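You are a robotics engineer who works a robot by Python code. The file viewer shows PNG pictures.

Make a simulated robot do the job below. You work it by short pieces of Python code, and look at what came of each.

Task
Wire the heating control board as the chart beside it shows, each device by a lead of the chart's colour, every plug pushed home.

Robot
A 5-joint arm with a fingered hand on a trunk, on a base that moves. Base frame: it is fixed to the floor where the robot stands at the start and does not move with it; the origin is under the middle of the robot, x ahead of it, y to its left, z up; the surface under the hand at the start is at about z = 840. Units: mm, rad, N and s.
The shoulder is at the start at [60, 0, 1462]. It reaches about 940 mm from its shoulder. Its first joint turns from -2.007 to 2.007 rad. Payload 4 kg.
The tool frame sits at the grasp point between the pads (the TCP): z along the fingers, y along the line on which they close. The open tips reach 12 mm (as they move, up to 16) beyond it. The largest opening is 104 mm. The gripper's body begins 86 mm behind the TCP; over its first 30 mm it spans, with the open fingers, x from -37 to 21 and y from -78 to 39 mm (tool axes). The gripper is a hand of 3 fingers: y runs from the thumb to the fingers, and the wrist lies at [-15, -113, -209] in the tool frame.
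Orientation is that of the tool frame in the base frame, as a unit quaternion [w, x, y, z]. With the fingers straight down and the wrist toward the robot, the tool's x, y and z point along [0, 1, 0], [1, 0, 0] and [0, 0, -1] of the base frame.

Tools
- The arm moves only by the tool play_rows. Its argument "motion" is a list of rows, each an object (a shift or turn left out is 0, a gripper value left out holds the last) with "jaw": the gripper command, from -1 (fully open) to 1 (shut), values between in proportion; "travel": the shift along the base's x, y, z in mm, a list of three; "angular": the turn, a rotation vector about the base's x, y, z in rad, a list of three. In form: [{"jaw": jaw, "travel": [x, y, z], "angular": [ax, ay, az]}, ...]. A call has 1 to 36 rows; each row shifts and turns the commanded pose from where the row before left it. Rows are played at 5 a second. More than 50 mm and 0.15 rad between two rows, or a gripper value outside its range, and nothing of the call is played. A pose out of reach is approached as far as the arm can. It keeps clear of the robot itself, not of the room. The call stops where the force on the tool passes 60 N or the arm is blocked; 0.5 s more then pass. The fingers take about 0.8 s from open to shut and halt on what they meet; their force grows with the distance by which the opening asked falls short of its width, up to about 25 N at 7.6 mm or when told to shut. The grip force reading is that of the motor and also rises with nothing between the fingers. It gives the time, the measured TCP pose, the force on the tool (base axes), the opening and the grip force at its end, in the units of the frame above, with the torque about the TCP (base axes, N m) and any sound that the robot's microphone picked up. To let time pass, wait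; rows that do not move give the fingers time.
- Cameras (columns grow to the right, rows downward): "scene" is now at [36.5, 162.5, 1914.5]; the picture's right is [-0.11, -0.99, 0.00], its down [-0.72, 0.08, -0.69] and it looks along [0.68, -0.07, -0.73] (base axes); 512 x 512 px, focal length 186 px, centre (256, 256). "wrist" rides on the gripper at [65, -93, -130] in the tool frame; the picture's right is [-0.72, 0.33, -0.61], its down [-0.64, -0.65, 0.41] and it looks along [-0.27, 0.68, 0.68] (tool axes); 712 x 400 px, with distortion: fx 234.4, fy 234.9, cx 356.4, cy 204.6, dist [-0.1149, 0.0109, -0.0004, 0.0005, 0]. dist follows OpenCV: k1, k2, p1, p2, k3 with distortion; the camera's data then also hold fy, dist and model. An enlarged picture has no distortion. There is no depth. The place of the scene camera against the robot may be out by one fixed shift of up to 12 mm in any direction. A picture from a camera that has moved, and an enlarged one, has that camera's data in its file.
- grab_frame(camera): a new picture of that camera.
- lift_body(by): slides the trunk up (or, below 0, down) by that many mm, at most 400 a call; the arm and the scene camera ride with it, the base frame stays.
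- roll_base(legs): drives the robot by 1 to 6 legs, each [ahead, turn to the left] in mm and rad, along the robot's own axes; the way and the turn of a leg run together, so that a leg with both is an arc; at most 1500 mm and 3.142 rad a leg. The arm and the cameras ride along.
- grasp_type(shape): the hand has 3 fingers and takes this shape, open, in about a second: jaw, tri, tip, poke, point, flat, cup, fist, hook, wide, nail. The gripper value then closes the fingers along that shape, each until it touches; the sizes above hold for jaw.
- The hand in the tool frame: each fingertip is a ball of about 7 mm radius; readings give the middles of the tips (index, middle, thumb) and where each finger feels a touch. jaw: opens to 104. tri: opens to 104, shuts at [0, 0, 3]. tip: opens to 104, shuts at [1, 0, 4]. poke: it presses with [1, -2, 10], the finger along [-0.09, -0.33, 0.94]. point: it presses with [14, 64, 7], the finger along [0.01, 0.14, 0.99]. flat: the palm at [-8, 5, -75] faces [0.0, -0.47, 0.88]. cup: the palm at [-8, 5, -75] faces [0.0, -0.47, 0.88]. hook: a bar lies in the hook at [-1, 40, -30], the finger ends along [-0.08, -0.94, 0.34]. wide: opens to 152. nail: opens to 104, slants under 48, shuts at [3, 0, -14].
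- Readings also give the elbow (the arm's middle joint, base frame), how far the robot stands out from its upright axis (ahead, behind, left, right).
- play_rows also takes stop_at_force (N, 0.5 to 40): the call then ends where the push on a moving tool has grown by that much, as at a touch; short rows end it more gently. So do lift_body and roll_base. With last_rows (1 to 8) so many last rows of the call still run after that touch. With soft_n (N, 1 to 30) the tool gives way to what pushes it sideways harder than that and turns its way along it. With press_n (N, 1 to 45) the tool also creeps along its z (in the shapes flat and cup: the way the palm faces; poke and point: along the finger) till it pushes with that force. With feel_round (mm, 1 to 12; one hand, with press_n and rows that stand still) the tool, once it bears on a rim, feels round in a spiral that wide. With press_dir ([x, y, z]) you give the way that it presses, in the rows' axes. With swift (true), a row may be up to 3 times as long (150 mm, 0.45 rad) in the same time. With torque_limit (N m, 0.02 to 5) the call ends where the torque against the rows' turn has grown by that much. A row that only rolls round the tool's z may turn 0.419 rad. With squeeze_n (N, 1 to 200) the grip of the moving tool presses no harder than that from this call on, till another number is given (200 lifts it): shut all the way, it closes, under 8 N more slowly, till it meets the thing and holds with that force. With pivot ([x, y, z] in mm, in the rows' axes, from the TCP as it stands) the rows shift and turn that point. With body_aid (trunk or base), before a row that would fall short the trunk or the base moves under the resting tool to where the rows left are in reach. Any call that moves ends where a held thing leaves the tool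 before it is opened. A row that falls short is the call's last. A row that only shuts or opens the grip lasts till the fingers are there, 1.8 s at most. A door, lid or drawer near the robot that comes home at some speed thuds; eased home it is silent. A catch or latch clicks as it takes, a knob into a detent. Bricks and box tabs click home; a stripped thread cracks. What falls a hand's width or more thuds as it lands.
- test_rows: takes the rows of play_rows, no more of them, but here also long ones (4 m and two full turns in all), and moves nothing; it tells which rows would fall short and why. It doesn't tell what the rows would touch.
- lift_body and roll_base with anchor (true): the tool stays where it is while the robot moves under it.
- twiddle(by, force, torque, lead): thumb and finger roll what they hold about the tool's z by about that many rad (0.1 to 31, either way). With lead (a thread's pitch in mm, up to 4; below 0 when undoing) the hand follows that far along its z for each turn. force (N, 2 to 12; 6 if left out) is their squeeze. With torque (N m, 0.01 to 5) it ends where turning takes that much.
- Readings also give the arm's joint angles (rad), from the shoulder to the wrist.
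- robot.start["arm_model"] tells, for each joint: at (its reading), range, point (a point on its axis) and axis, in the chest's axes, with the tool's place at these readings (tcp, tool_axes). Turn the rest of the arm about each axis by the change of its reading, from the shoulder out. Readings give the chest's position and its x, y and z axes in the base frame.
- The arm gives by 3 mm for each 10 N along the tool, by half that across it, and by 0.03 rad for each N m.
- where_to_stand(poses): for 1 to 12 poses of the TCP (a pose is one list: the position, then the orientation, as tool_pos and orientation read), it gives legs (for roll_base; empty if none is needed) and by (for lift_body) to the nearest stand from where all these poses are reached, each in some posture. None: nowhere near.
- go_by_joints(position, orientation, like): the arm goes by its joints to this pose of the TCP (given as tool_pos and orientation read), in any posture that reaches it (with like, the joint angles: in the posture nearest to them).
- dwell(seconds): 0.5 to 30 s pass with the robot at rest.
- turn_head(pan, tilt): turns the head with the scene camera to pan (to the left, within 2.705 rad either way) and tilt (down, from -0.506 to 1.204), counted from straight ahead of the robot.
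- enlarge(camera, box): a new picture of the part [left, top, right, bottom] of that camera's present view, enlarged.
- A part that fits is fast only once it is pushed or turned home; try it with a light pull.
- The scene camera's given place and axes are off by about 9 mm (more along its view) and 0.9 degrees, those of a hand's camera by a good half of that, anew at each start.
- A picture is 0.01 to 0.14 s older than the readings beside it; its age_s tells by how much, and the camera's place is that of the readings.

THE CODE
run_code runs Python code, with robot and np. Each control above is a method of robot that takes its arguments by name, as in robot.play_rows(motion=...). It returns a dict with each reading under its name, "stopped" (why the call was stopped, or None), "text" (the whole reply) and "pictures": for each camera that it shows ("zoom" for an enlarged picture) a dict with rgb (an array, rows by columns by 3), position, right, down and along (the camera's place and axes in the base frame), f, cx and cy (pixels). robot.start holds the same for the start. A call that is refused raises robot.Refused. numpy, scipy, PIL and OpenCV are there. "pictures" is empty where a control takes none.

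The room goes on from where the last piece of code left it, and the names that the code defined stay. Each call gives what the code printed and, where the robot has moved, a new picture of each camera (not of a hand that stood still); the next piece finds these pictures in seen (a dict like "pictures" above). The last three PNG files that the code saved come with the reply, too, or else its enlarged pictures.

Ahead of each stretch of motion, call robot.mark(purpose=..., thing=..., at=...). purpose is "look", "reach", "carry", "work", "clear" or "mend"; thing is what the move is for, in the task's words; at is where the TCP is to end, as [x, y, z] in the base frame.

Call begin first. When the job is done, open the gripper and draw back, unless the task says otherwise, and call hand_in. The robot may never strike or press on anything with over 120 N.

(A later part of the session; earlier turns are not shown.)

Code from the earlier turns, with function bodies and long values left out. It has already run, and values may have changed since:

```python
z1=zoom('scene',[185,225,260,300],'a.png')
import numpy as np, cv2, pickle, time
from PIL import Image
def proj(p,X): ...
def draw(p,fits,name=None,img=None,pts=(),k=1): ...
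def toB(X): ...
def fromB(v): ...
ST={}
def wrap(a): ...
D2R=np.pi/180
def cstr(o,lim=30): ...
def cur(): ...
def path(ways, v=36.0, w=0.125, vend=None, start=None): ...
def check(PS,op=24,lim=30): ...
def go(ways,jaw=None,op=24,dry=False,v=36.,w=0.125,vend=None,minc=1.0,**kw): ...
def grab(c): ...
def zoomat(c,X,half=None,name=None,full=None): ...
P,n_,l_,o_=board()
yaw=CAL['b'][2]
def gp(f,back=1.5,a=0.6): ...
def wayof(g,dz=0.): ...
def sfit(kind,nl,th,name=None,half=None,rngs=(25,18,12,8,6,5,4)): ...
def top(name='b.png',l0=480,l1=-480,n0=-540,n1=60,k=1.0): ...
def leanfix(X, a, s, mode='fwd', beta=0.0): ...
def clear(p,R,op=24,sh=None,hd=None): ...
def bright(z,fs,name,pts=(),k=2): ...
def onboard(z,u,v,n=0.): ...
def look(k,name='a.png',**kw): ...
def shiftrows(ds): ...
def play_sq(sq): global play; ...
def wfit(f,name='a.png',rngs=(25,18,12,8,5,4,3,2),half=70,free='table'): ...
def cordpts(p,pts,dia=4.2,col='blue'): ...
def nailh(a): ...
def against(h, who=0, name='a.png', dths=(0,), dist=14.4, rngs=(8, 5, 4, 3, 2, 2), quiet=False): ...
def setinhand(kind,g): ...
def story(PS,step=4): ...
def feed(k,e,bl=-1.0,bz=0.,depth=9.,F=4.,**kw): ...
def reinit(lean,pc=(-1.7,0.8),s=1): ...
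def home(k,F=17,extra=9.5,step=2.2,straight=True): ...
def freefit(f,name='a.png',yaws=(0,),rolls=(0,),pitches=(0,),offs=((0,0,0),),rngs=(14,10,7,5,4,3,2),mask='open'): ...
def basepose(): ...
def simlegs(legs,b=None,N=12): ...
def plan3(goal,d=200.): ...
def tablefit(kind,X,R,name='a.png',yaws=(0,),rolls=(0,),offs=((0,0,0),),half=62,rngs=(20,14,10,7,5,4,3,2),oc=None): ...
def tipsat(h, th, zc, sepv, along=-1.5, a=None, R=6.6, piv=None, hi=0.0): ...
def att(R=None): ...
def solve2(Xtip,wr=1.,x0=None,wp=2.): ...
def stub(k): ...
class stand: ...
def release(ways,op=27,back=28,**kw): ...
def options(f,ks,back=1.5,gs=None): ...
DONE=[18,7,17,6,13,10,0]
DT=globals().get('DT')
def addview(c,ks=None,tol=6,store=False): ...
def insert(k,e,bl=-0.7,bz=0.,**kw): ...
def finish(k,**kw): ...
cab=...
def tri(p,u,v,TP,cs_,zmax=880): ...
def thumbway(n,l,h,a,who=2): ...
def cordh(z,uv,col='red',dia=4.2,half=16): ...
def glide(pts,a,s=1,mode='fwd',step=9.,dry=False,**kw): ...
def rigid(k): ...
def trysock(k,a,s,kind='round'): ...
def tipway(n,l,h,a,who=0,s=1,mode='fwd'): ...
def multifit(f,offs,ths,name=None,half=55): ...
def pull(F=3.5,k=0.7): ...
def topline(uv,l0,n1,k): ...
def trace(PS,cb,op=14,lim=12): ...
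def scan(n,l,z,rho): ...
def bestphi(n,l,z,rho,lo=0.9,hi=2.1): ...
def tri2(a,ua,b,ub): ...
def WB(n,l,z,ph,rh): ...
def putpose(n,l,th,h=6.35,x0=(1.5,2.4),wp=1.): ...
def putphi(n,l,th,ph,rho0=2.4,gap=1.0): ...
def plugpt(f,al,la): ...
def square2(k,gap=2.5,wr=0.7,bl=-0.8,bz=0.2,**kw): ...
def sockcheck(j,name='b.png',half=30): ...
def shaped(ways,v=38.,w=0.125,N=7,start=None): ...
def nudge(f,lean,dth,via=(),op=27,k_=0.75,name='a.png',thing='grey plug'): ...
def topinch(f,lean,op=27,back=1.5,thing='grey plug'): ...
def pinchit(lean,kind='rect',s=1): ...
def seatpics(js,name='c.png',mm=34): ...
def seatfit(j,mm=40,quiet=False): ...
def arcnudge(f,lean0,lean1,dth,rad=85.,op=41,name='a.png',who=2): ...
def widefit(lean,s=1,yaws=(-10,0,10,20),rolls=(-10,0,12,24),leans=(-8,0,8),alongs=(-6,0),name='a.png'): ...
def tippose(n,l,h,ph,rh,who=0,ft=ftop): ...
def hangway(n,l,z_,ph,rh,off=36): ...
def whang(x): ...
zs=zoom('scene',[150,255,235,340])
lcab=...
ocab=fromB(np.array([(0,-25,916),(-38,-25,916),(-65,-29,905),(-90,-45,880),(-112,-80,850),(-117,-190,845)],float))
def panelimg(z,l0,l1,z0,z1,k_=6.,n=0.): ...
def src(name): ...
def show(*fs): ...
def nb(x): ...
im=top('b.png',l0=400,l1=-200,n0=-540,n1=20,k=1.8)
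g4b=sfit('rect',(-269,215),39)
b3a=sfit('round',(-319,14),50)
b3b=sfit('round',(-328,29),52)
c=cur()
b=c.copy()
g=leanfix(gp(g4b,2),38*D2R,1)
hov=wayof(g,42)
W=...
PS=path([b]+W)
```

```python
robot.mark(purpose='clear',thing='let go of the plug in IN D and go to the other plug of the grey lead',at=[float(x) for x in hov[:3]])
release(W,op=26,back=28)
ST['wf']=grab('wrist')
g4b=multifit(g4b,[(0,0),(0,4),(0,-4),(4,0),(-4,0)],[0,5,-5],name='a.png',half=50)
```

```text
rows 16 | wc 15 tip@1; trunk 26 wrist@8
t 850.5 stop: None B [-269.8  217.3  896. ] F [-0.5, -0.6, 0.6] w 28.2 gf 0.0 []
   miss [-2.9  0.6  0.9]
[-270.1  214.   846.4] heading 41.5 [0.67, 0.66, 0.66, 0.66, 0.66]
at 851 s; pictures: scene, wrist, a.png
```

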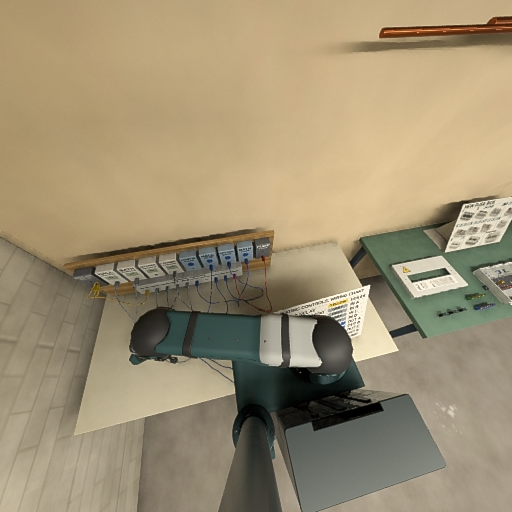

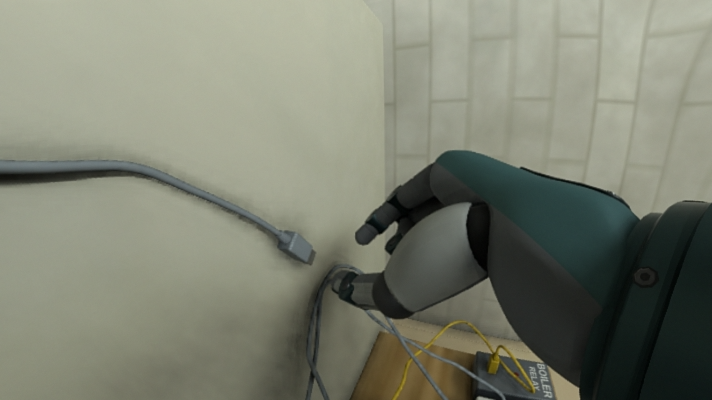

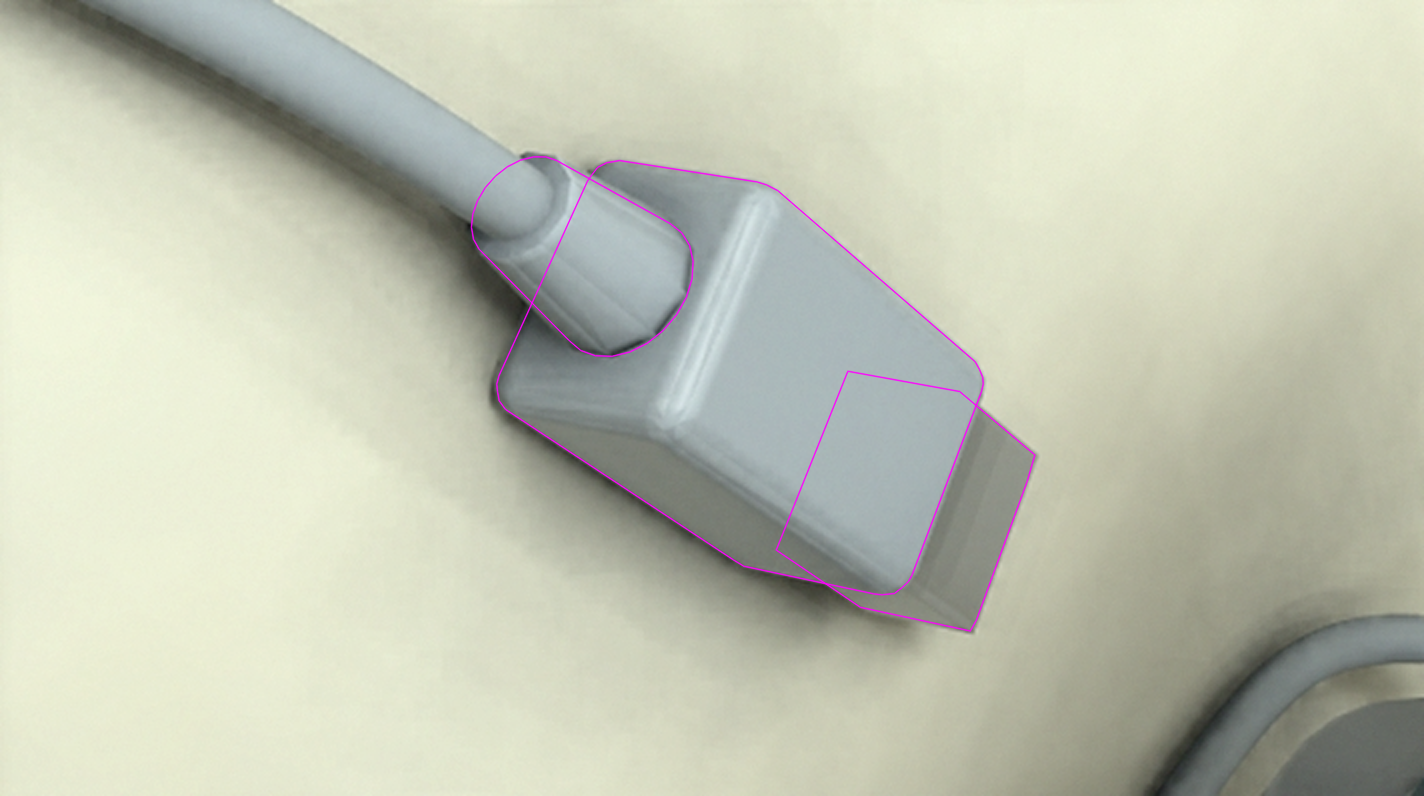

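```python
h=nudge(g4b,38,-17,k_=0.72)
```

```text
rows 5 | tips 4 tip@5; table 17 idx@5
t 851.8 stop: None B [-262.2  216.7  853.6] F [0.1, -0.2, -0.8] w 28.2 gf 0.2 []
   miss [ 0.1 -1.  -1.1] [-6. -4.  4.]
rows 6 | tips 3 tip@1; table 15 idx@1
t 853.4 stop: None B [-247.2  196.6  855.3] F [0.0, -1.2, -0.3] w 28.2 gf 0.0 []
   miss [0.5 0.4 0.6] [ 1.  2. -3.]
[-260.3  198.9  846.4] heading 29.1 [0.55, 0.55, 0.55, 0.55, 0.55]
want 22.846143800017558
at 853 s; pictures: scene, wrist, a.png
```

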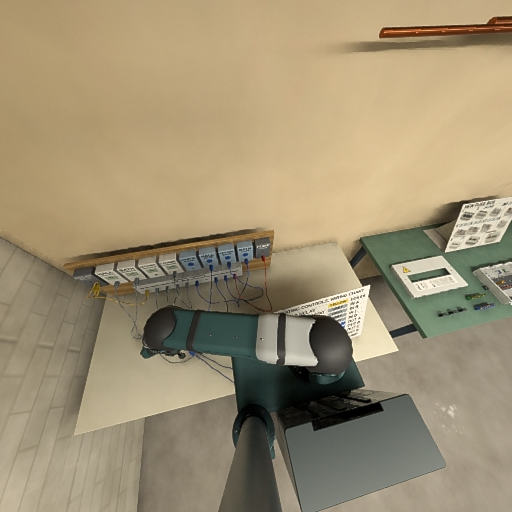

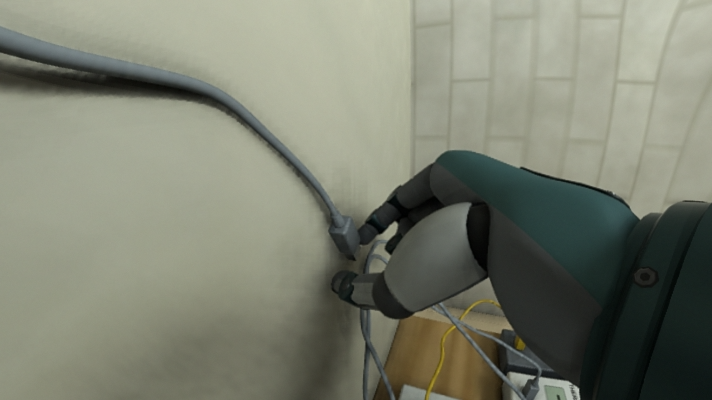

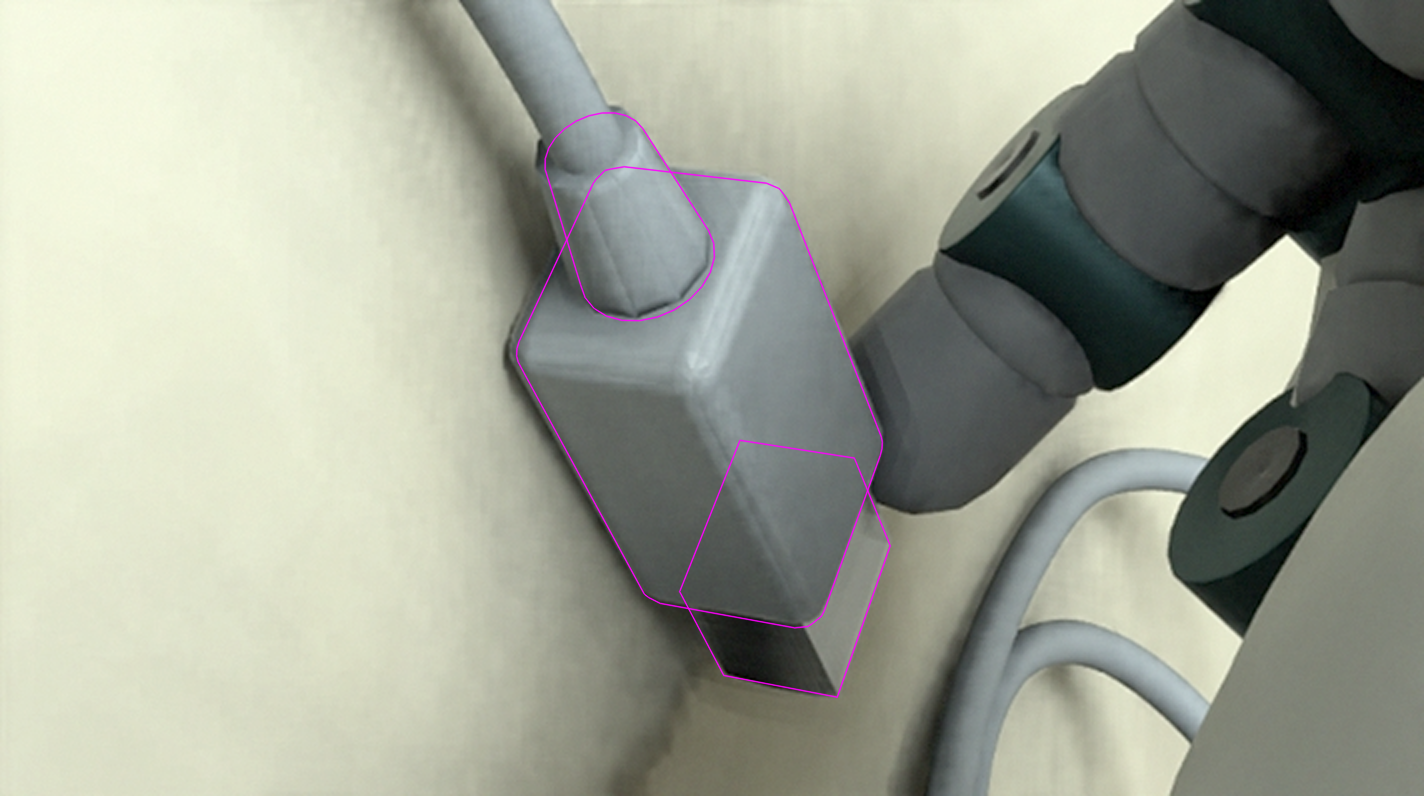

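```python
h=arcnudge(h,38,38,-8,rad=75.,op=27,who=0)
```

```text
rows 4 | tips 4 tip@4; table 16 idx@4
t 854.5 stop: None B [-241.7  185.2  856.2] F [0.2, -0.7, 0.0] w 28.2 gf 0.0 []
   miss [-1.3 -1.1  0.4] [-1. -1.  1.]
[-257.8  186.9  846.4] heading 23.2 [0.6, 0.6, 0.6, 0.6, 0.6]
want 22.324753266514453
at 855 s; pictures: scene, wrist, a.png
```

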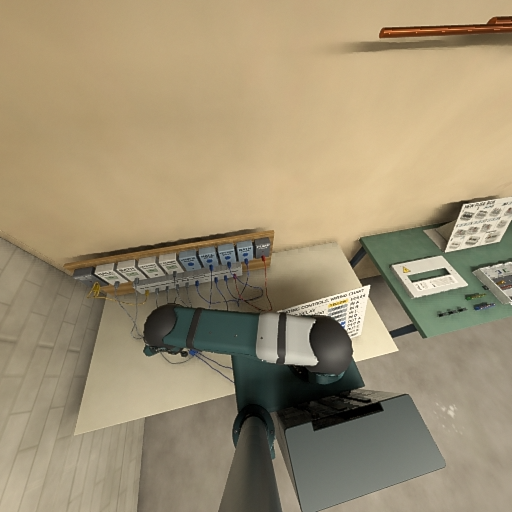

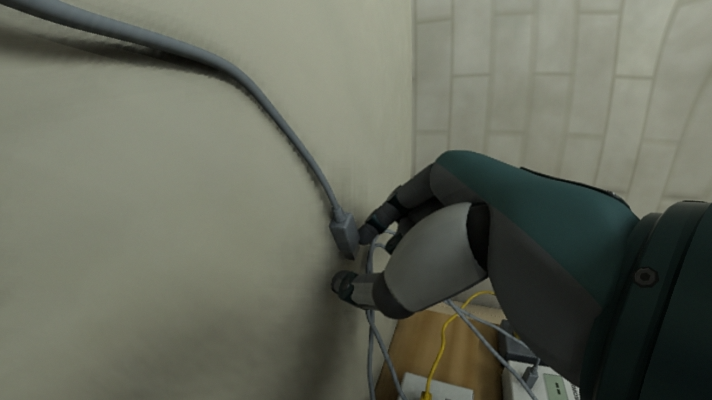

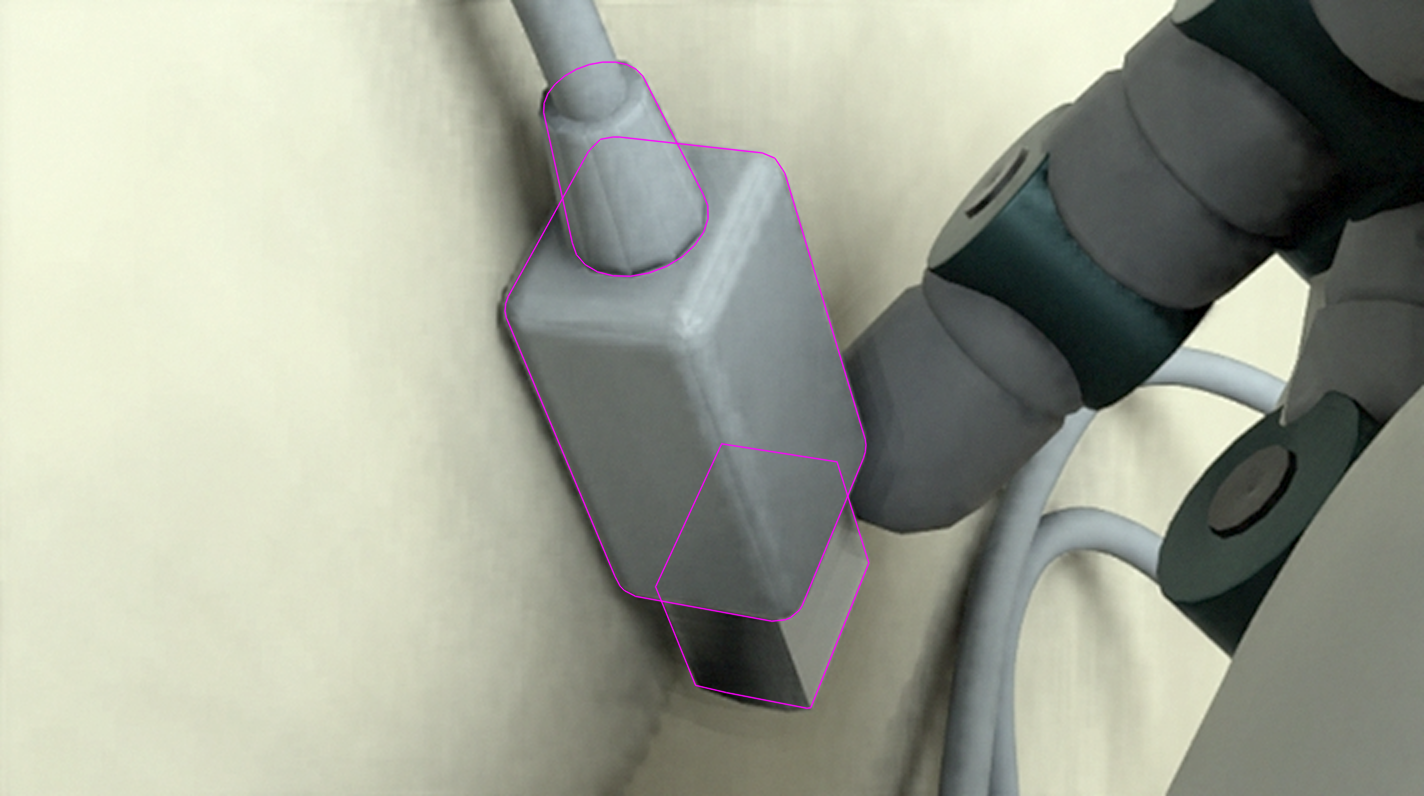

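```python
h2=topinch(h,38,back=2.5)
```

```text
rows 5 | tips 5 tip@5; table 17 idx@5
t 855.8 stop: None B [-262.   186.6  855.1] F [0.4, 0.1, 0.7] w 28.2 gf 0.2 []
   miss [ 0.9  1.1 -0.1] [-1.  6. -7.]
between: t [ 1.3  1.4 10.6] along 3.1 yaw 2.4 heading 24.4 scores [0.56, 0.57]
at 856 s; pictures: scene, wrist, a.png
```

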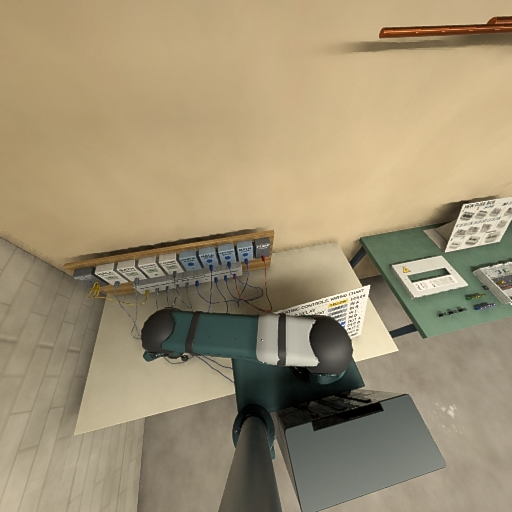

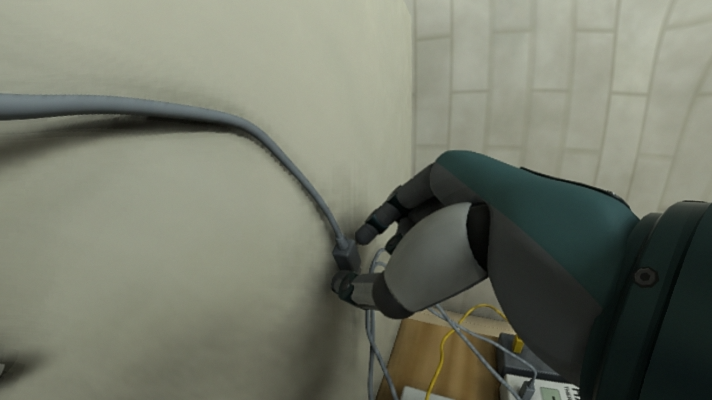

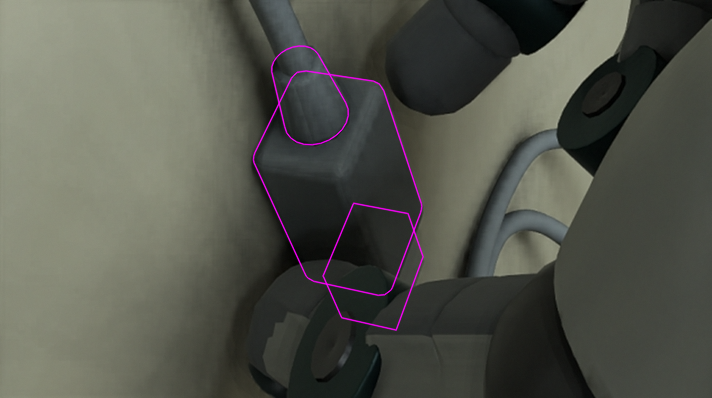

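```python
pinchit(38)
```

```text
t 857.2 stop: stopped in row 4: the force on the tool changed by as much as was asked; the commanded pose now lies on the row's line, as far along as the tool got B [-261.6  185.9  851.1] F [0.3, -0.2, 0.6] w 24.0 gf 5.3 ['touch: [[0.5, 7.3, 2.9], -, [2.2, -13.7, 6.5]]']
t 858.5 stop: None B [-261.7  186.1  851.3] F [-0.5, 0.5, 0.1] w 16.0 gf 11.4 ['mean force: [-0.21, -0.03, 0.83]', 'touch: [[-0.3, 6.6, 3.3], -, [0.4, -8.4, 1.6]]']
[[0.9, 12.6, 2.9], [-9.3, -2.2, -57.9], [-0.1, -13.6, 2.1]]
inhand t [-0.3 -0.2  5.1] pinch at [-2.1  1.7] lean 36.3 yaw 1.9 roll 0.3 off line 1.1 -2.4 sep 26.2 scores [0.74, 0.72, 0.39, 0.74, 0.41, 0.74, 0.71, 0.45, 0.4, 0.73, 0.71, 0.59, 0.47, 0.18, 0.74]
at 859 s; pictures: scene, wrist, a.png
```

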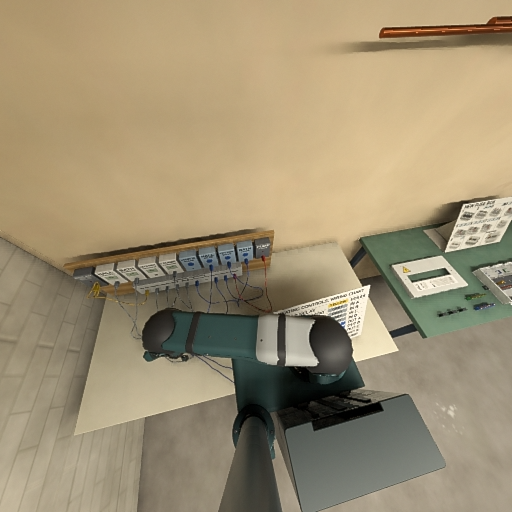

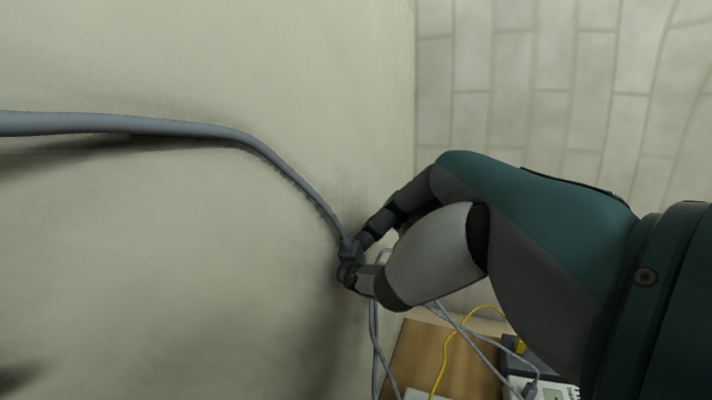

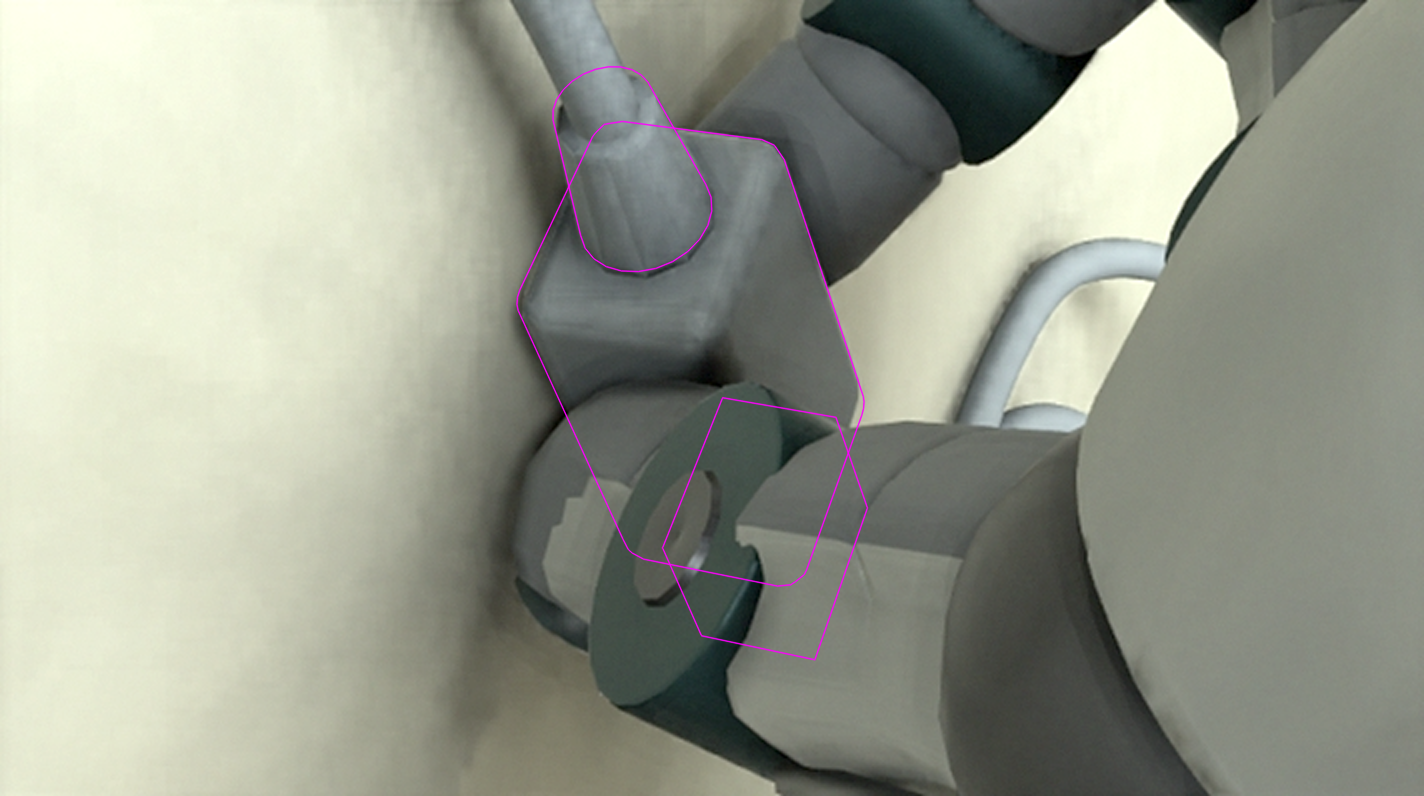

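```python
k=3
x,R=solve2(P[k]-n_*13,0.7,x0=np.r_[P[k]-n_*40,0.7,-0.9]);print(toB(x[:3]),x[3:],att(R))
c=cur();print(c[3:])
W=[c+np.r_[0,0,14,0,0],WB(-266,170,920,0.70,-0.91),WB(-262,140,1020,0.72,-0.9),WB(-205,128,1066,0.72,-0.9),WB(-110,126,1055,x[3],x[4]),x]
PS=path(W,v=36,vend=6);check(PS,14);story(PS,2)
lc2=fromB(np.array([[-38,42,1046],[-75,41,1032],[-105,36,1000],[-125,28,950],[-140,15,890],[-150,0,843]],float))
bc2=fromB(np.array([[-38,210,1046],[-75,212,1032],[-105,220,1000],[-125,235,950],[-140,260,890],[-170,300,843]],float))
trace(PS,lc2,14,10);print();trace(PS,bc2,14,10)
```

```text
[ -42.77  125.18 1050.21] [ 0.68 -0.85] [ 1.5 -0.3  1.7]
[ 0.68 -0.91]
rows 15 | tips 16 tip@1; table 28 idx@1
[-262.  186.  851.] hd 24 pitch 1 roll -0
[-264.  180.  891.] hd 24 pitch 1 roll -1
[-266.  159.  955.] hd 24 pitch 0 roll -1
[-262.  140. 1021.] hd 22 pitch -0 roll -2
[-213.  129. 1065.] hd 17 pitch -0 roll -2
[-145.  126. 1059.] hd 10 pitch -0 roll 1
[ -87.  126. 1053.] hd 5 pitch -0 roll 2
[ -51.  125. 1051.] hd 2 pitch -0 roll 2
at 859 s; pictures: none, as the robot has not moved
```

```python
robot.mark(purpose='carry',thing='grey plug to the kitchen thermostat',at=[float(v) for v in x[:3]])
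go(W,op=14,v=36,vend=6)
ST['wf']=grab('wrist');e=look(k,dt=DT,dl=(-5,0,5))
```

```text
rows 15 | tips 16 tip@1; table 28 idx@1
t 861.9 stop: None B [ -42.9  125.7 1050. ] F [0.9, 0.6, 0.2] w 13.9 gf 11.2 ['touch: [[1.0, 7.6, 2.9], -, [0.7, -8.7, 1.7]]']
   miss [ 0.2 -0.2  0.2] [-5. -2.  5.]
wrist no sockets
inhand t [-0.7 -0.9  6. ] pinch at [-3.1  1.5] lean 34.6 yaw -0.3 roll 0.1 off line 0.1 0.4 sep 24.1 scores [0.86, 0.84, 0.62, 0.85, 0.85, 0.85, 0.84, 0.85, 0.51, 0.85, 0.84, 0.84, 0.85, 0.24, 0.85]
tip-socket n,l,z [-11.65  -2.01   0.53] | yaw,pitch,roll [-0.4  1.5  1.5]
at 862 s; pictures: scene, wrist, a.png
```

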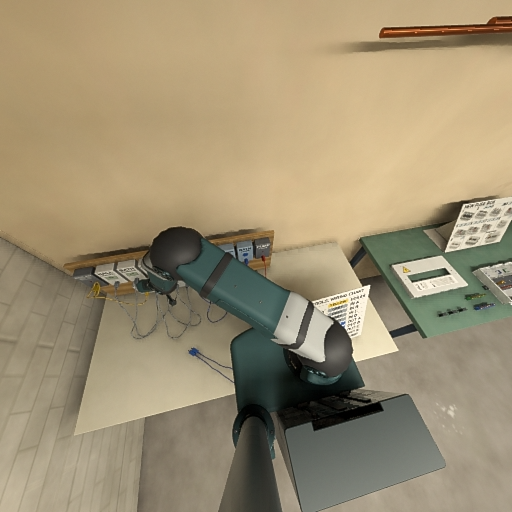

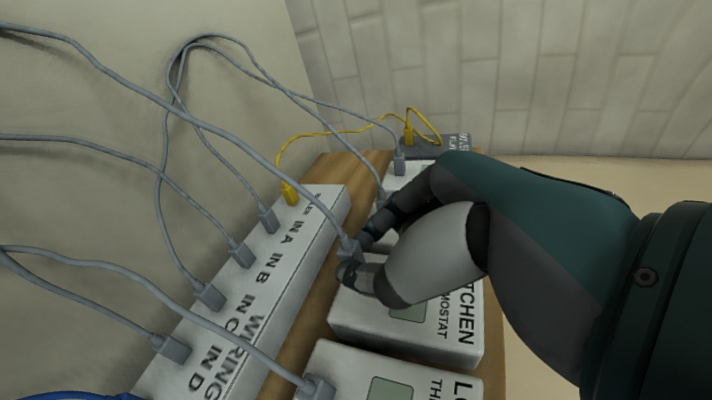

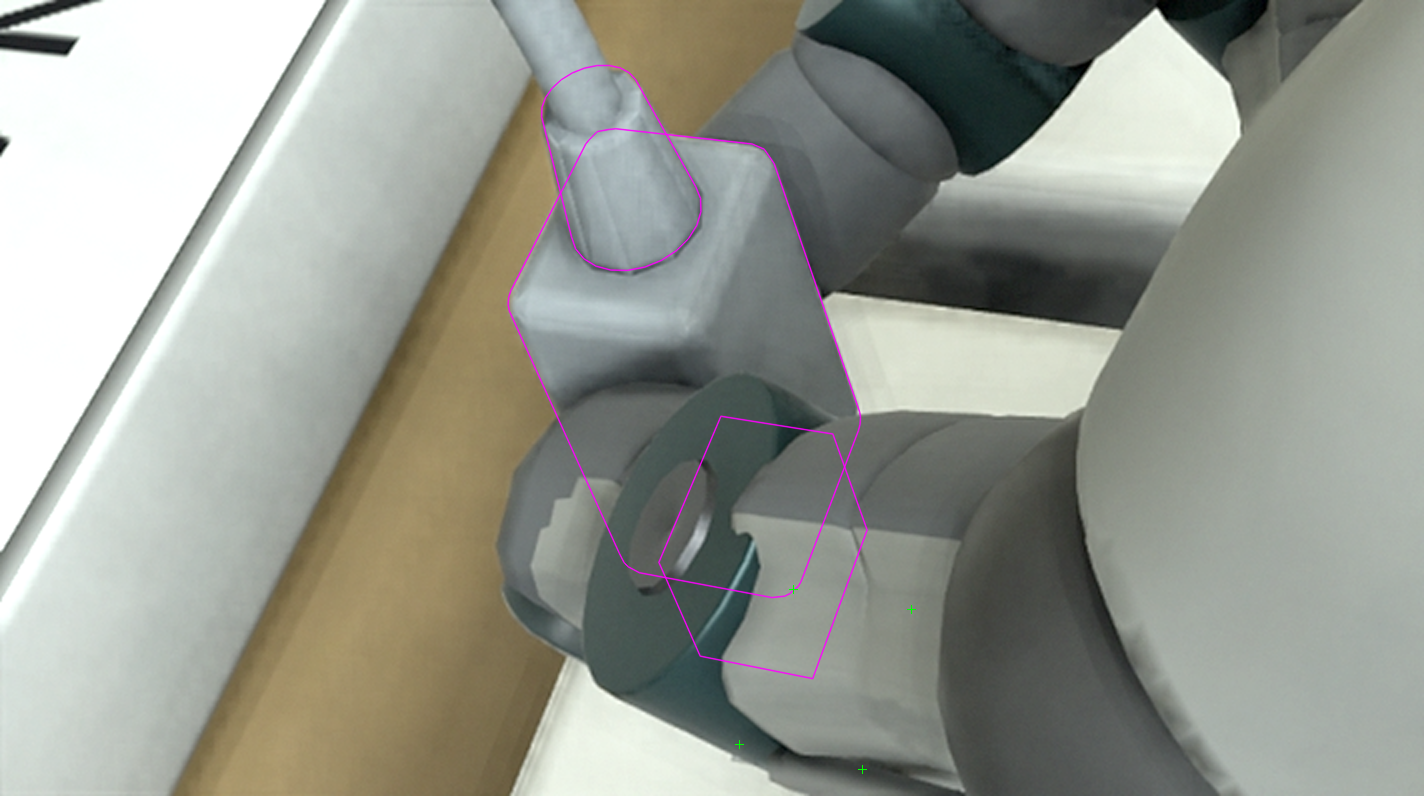

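```python
za=zoomat('wrist',fromB([0,100,1062]),half=95,full=ST['wf'])
b=panelimg(za,185,25,1005,1135)
def grid(b,l0,z1,k_=6,ls=(),zs_=()):
    b=b.copy()
    for l in ls: b[::2,int(round((l0-l)*k_))]=[255,0,0]
    for z in zs_: b[int(round((z1-z)*k_)),::2]=[255,0,0]
    return b
Image.fromarray(grid(nb(b),185,1135,ls=(126,84,168),zs_=(1046,))).save('b.png')
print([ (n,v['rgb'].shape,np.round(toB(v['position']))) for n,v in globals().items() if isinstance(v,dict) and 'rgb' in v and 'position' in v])
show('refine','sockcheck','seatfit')
print(toB(P[3]),toB(P[4]))
```

```text
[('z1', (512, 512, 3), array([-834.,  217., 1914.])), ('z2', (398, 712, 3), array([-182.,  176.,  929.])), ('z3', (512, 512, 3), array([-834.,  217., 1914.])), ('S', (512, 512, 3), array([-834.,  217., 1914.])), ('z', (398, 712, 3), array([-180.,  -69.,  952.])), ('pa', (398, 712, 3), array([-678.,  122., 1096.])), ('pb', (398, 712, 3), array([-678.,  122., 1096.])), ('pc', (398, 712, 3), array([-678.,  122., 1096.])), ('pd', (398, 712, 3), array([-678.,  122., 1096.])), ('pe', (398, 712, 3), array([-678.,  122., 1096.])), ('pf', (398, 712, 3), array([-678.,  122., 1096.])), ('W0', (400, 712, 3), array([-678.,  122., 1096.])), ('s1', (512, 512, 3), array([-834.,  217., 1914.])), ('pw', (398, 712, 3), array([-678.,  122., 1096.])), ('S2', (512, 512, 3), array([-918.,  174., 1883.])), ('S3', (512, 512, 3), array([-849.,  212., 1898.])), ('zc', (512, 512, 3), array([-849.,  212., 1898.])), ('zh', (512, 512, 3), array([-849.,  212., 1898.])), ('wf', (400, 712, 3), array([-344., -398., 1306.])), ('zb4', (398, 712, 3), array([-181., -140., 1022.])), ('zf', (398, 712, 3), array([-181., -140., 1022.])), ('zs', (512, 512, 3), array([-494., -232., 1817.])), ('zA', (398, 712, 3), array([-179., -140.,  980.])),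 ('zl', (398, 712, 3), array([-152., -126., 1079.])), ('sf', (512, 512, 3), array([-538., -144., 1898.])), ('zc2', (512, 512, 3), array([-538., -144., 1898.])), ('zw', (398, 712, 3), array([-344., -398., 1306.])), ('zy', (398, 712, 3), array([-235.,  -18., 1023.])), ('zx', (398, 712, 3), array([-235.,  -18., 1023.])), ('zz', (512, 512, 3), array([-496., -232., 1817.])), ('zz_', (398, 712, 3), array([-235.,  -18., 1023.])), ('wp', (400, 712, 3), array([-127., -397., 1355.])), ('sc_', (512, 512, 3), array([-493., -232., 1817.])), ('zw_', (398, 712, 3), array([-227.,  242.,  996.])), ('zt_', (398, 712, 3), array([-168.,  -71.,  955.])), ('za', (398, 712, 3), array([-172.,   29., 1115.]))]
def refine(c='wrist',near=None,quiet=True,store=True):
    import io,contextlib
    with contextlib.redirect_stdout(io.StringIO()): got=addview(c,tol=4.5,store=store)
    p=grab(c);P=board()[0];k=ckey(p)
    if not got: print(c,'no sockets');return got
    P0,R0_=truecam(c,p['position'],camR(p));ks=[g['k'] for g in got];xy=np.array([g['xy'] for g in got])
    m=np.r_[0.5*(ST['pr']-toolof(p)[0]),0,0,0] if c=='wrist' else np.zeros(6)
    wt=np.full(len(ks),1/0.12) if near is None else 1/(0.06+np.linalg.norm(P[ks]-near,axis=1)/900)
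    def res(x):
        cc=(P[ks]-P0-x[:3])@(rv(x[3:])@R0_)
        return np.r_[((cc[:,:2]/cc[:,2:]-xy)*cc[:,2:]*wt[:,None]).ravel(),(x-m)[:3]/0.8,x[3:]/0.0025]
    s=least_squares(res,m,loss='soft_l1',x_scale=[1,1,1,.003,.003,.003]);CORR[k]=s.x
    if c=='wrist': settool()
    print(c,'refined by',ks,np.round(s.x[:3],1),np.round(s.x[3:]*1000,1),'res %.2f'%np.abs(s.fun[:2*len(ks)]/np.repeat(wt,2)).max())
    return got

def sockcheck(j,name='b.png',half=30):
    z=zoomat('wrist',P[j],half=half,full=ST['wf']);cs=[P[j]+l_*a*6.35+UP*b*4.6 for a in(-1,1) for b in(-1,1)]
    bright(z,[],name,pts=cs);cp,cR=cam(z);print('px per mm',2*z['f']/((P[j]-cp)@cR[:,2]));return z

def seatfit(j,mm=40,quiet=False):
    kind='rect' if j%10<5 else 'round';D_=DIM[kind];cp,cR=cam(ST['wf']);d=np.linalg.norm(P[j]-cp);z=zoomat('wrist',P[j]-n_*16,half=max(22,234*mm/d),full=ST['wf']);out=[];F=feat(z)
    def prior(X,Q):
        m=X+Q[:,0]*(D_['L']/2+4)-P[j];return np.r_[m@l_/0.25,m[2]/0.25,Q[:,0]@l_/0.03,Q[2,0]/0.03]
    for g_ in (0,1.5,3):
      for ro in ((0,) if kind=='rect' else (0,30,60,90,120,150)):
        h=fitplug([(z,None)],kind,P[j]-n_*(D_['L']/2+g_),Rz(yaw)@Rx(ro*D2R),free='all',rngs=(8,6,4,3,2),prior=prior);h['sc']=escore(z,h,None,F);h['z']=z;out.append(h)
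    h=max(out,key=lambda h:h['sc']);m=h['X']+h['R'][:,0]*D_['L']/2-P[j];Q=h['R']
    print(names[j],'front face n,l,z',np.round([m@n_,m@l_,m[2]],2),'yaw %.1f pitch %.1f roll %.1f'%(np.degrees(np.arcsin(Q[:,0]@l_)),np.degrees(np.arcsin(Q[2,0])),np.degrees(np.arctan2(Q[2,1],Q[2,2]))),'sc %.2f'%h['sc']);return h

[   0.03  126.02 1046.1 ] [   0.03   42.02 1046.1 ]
at 862 s; pictures: b.png
```

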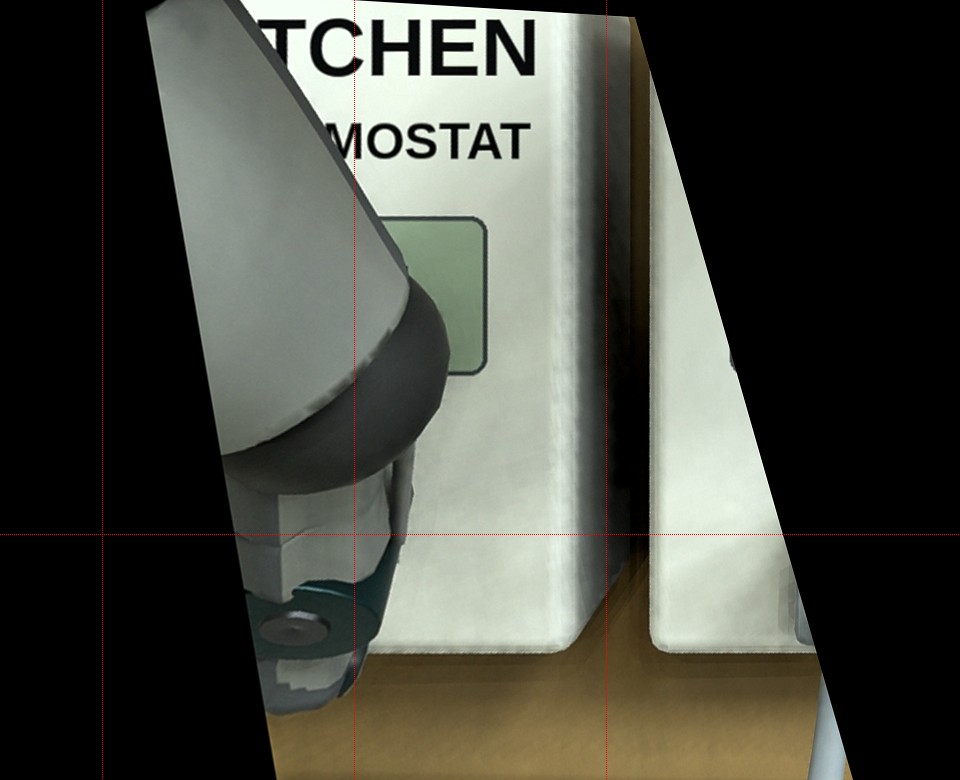

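```python
zb=zoomat('wrist',fromB([0,55,1075]),half=75,full=ST['wf'])
ims=[grid(nb(panelimg(zb,105,-5,1005,1135)),105,1135,ls=(42,),zs_=(1046,))]
for nm in ['zw_','zx','zy','zl','zw','zs','zz','sc_','zc2','zc','zh','z1','z3','pa','pb','pc','pd','pe','pf','pw']:
    v=globals()[nm];u=proj(v,np.array([P[j] for j in range(10)]));H,W_=v['rgb'].shape[:2]
    ok=[j for j in range(10) if 0<u[j,0]<W_ and 0<u[j,1]<H];print(nm,ok,round(v['f']))
Image.fromarray(ims[0]).save('b.png')
```

```text
zw_ [9] 449
zx [] 590
zy [] 1120
zl [] 1357
zw [9] 389
zs [3, 4, 5, 6, 7] 1121
zz [7, 8, 9] 635
sc_ [0, 1, 2, 3, 4, 5, 6, 7, 8, 9] 186
zc2 [] 1059
zc [] 1121
zh [] 1191
z1 [0, 1, 2, 3, 4] 1271
z3 [8, 9] 1191
pa [] 1610
pb [] 1613
pc [] 1416
pd [] 2034
pe [4, 5] 1505
pf [0, 1] 997
pw [] 2034
at 862 s; pictures: b.png
```

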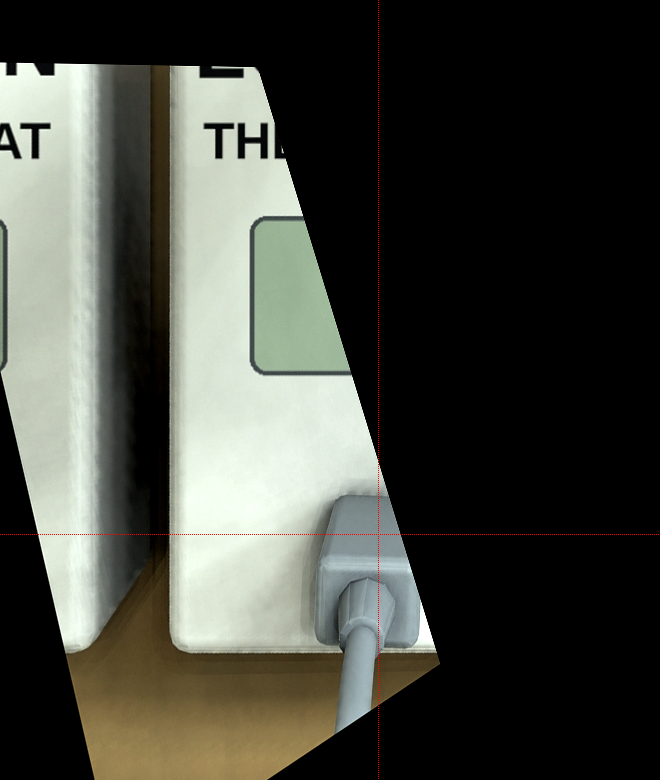

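```python
ims=[grid(nb(panelimg(zs,166,86,1015,1115)),166,1115,ls=(126,),zs_=(1046,)),grid(nb(panelimg(z1,166,86,1015,1115)),166,1115,ls=(126,),zs_=(1046,)),grid(nb(panelimg(za,166,86,1015,1115)),166,1115,ls=(126,),zs_=(1046,))]
Image.fromarray(np.hstack(ims)).save('b.png')
hh=seatfit(4);bright(hh['z'],[hh],'a.png')
```

```text
LOUNGE THERMOSTAT front face n,l,z [ 2.14  0.39 -1.9 ] yaw -0.3 pitch -1.1 roll -0.3 sc 0.38
at 862 s; pictures: b.png, a.png
```

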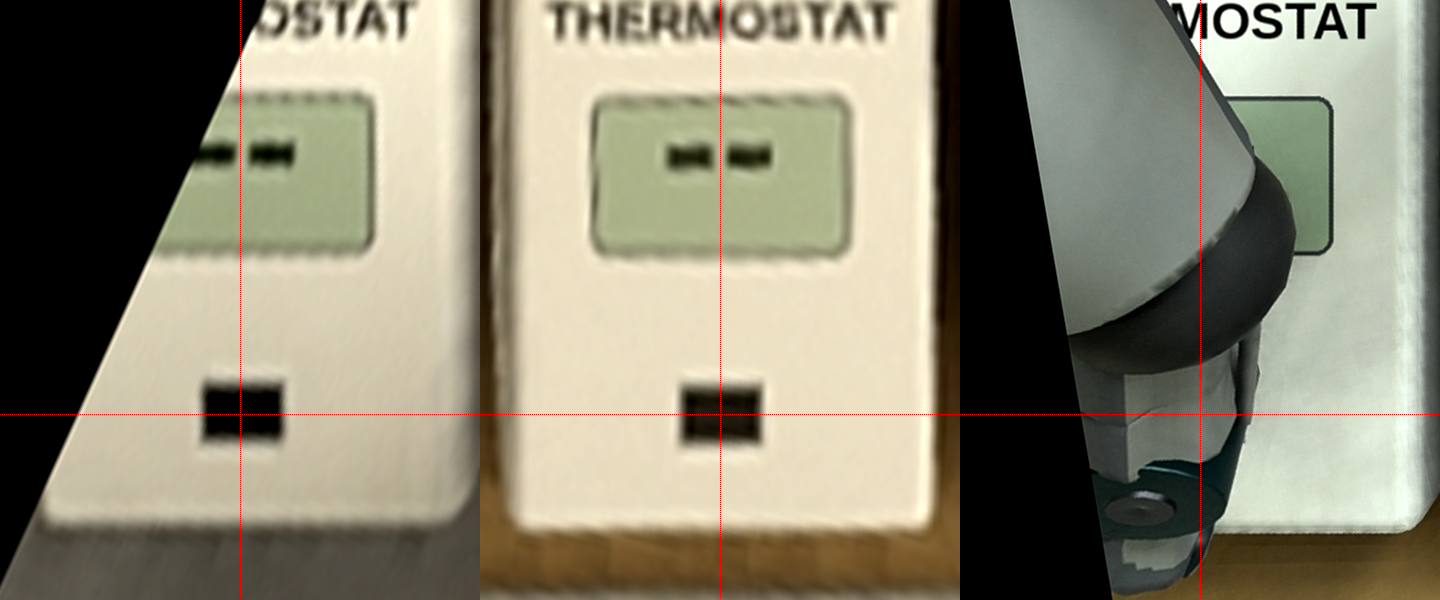

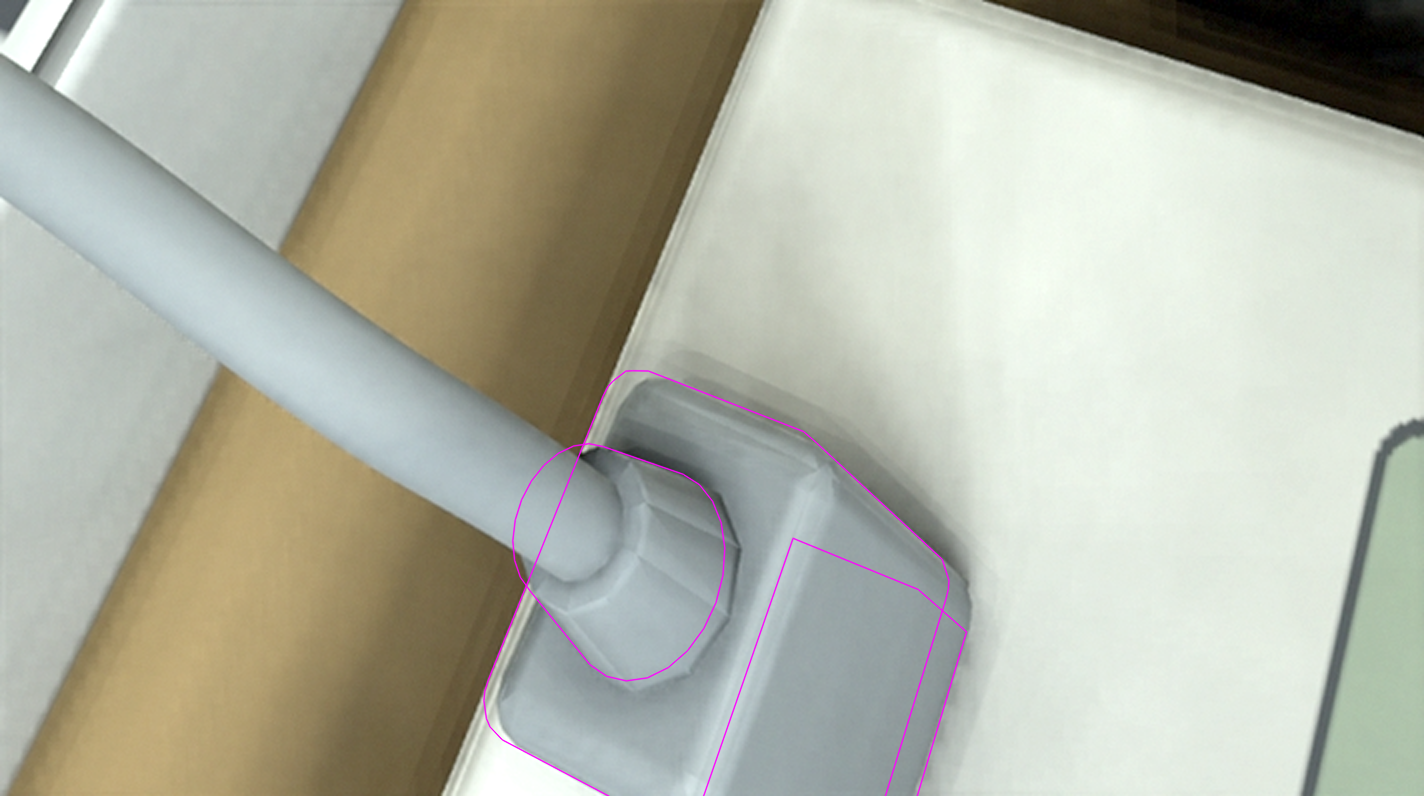

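```python
e=square2(k,2.8,bl=-1.2,bz=0.3,dt=DT,dl=(-4,0,4))
za=zoomat('wrist',fromB([0,92,1075]),half=95,full=ST['wf'])
b=panelimg(za,135,40,1040,1115,k_=10.)
g_=b.astype(float).sum(2)
def dark(v,lo,hi):
    s=v[lo:hi];w=np.clip(np.percentile(s,40)*0.75-s,0,None);return lo+(w*np.arange(len(s))).sum()/w.sum()
rows_=g_[230:360].mean(0);cols_=g_[:,250:280].mean(1)
xr=dark(rows_,280,350);xl=dark(rows_,690,750);yt=dark(cols_,130,200);yb=dark(cols_,390,460)
print('right border l %.2f, lounge left border l %.2f, top z %.2f bottom z %.2f'%(135-xr/10,135-xl/10,1115-yt/10,1115-yb/10))
off=np.array([((135-xr/10)+(135-xl/10))/2-84,1115-(yt+yb)/20-238/6-1046.1]);print('offset l,z',off)
Image.fromarray(nb(b)).save('b.png')
```

```text
rows 2 | 
t 863.0 stop: None B [ -34.4  125.  1050.7] F [-0.5, -0.6, -0.7] w 13.9 gf 11.1 ['touch: [[1.3, 7.2, 3.0], -, [0.9, -8.8, 2.1]]']
wrist no sockets
inhand t [-0.5 -0.9  5.3] pinch at [-2.5  1.1] lean 34.0 yaw -0.7 roll 1.5 off line -0.3 1.8 sep 24.1 scores [0.81, 0.8, 0.66, 0.81, 0.36, 0.81, 0.8, 0.72, 0.8, 0.81, 0.81, 0.81, 0.81, 0.8, 0.81]
tip-socket n,l,z [-4.17 -3.35  1.21] | yaw,pitch,roll [-1.3  0.6 -2. ]
code427:6: RuntimeWarning: invalid value encountered in scalar divide
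  s=v[lo:hi];w=np.clip(np.percentile(s,40)*0.75-s,0,None);return lo+(w*np.arange(len(s))).sum()/w.sum()
right border l 103.64, lounge left border l 62.28, top z 1098.50 bottom z nan
offset l,z [-1.04   nan]
at 863 s; pictures: scene, wrist, a.png, b.png
```

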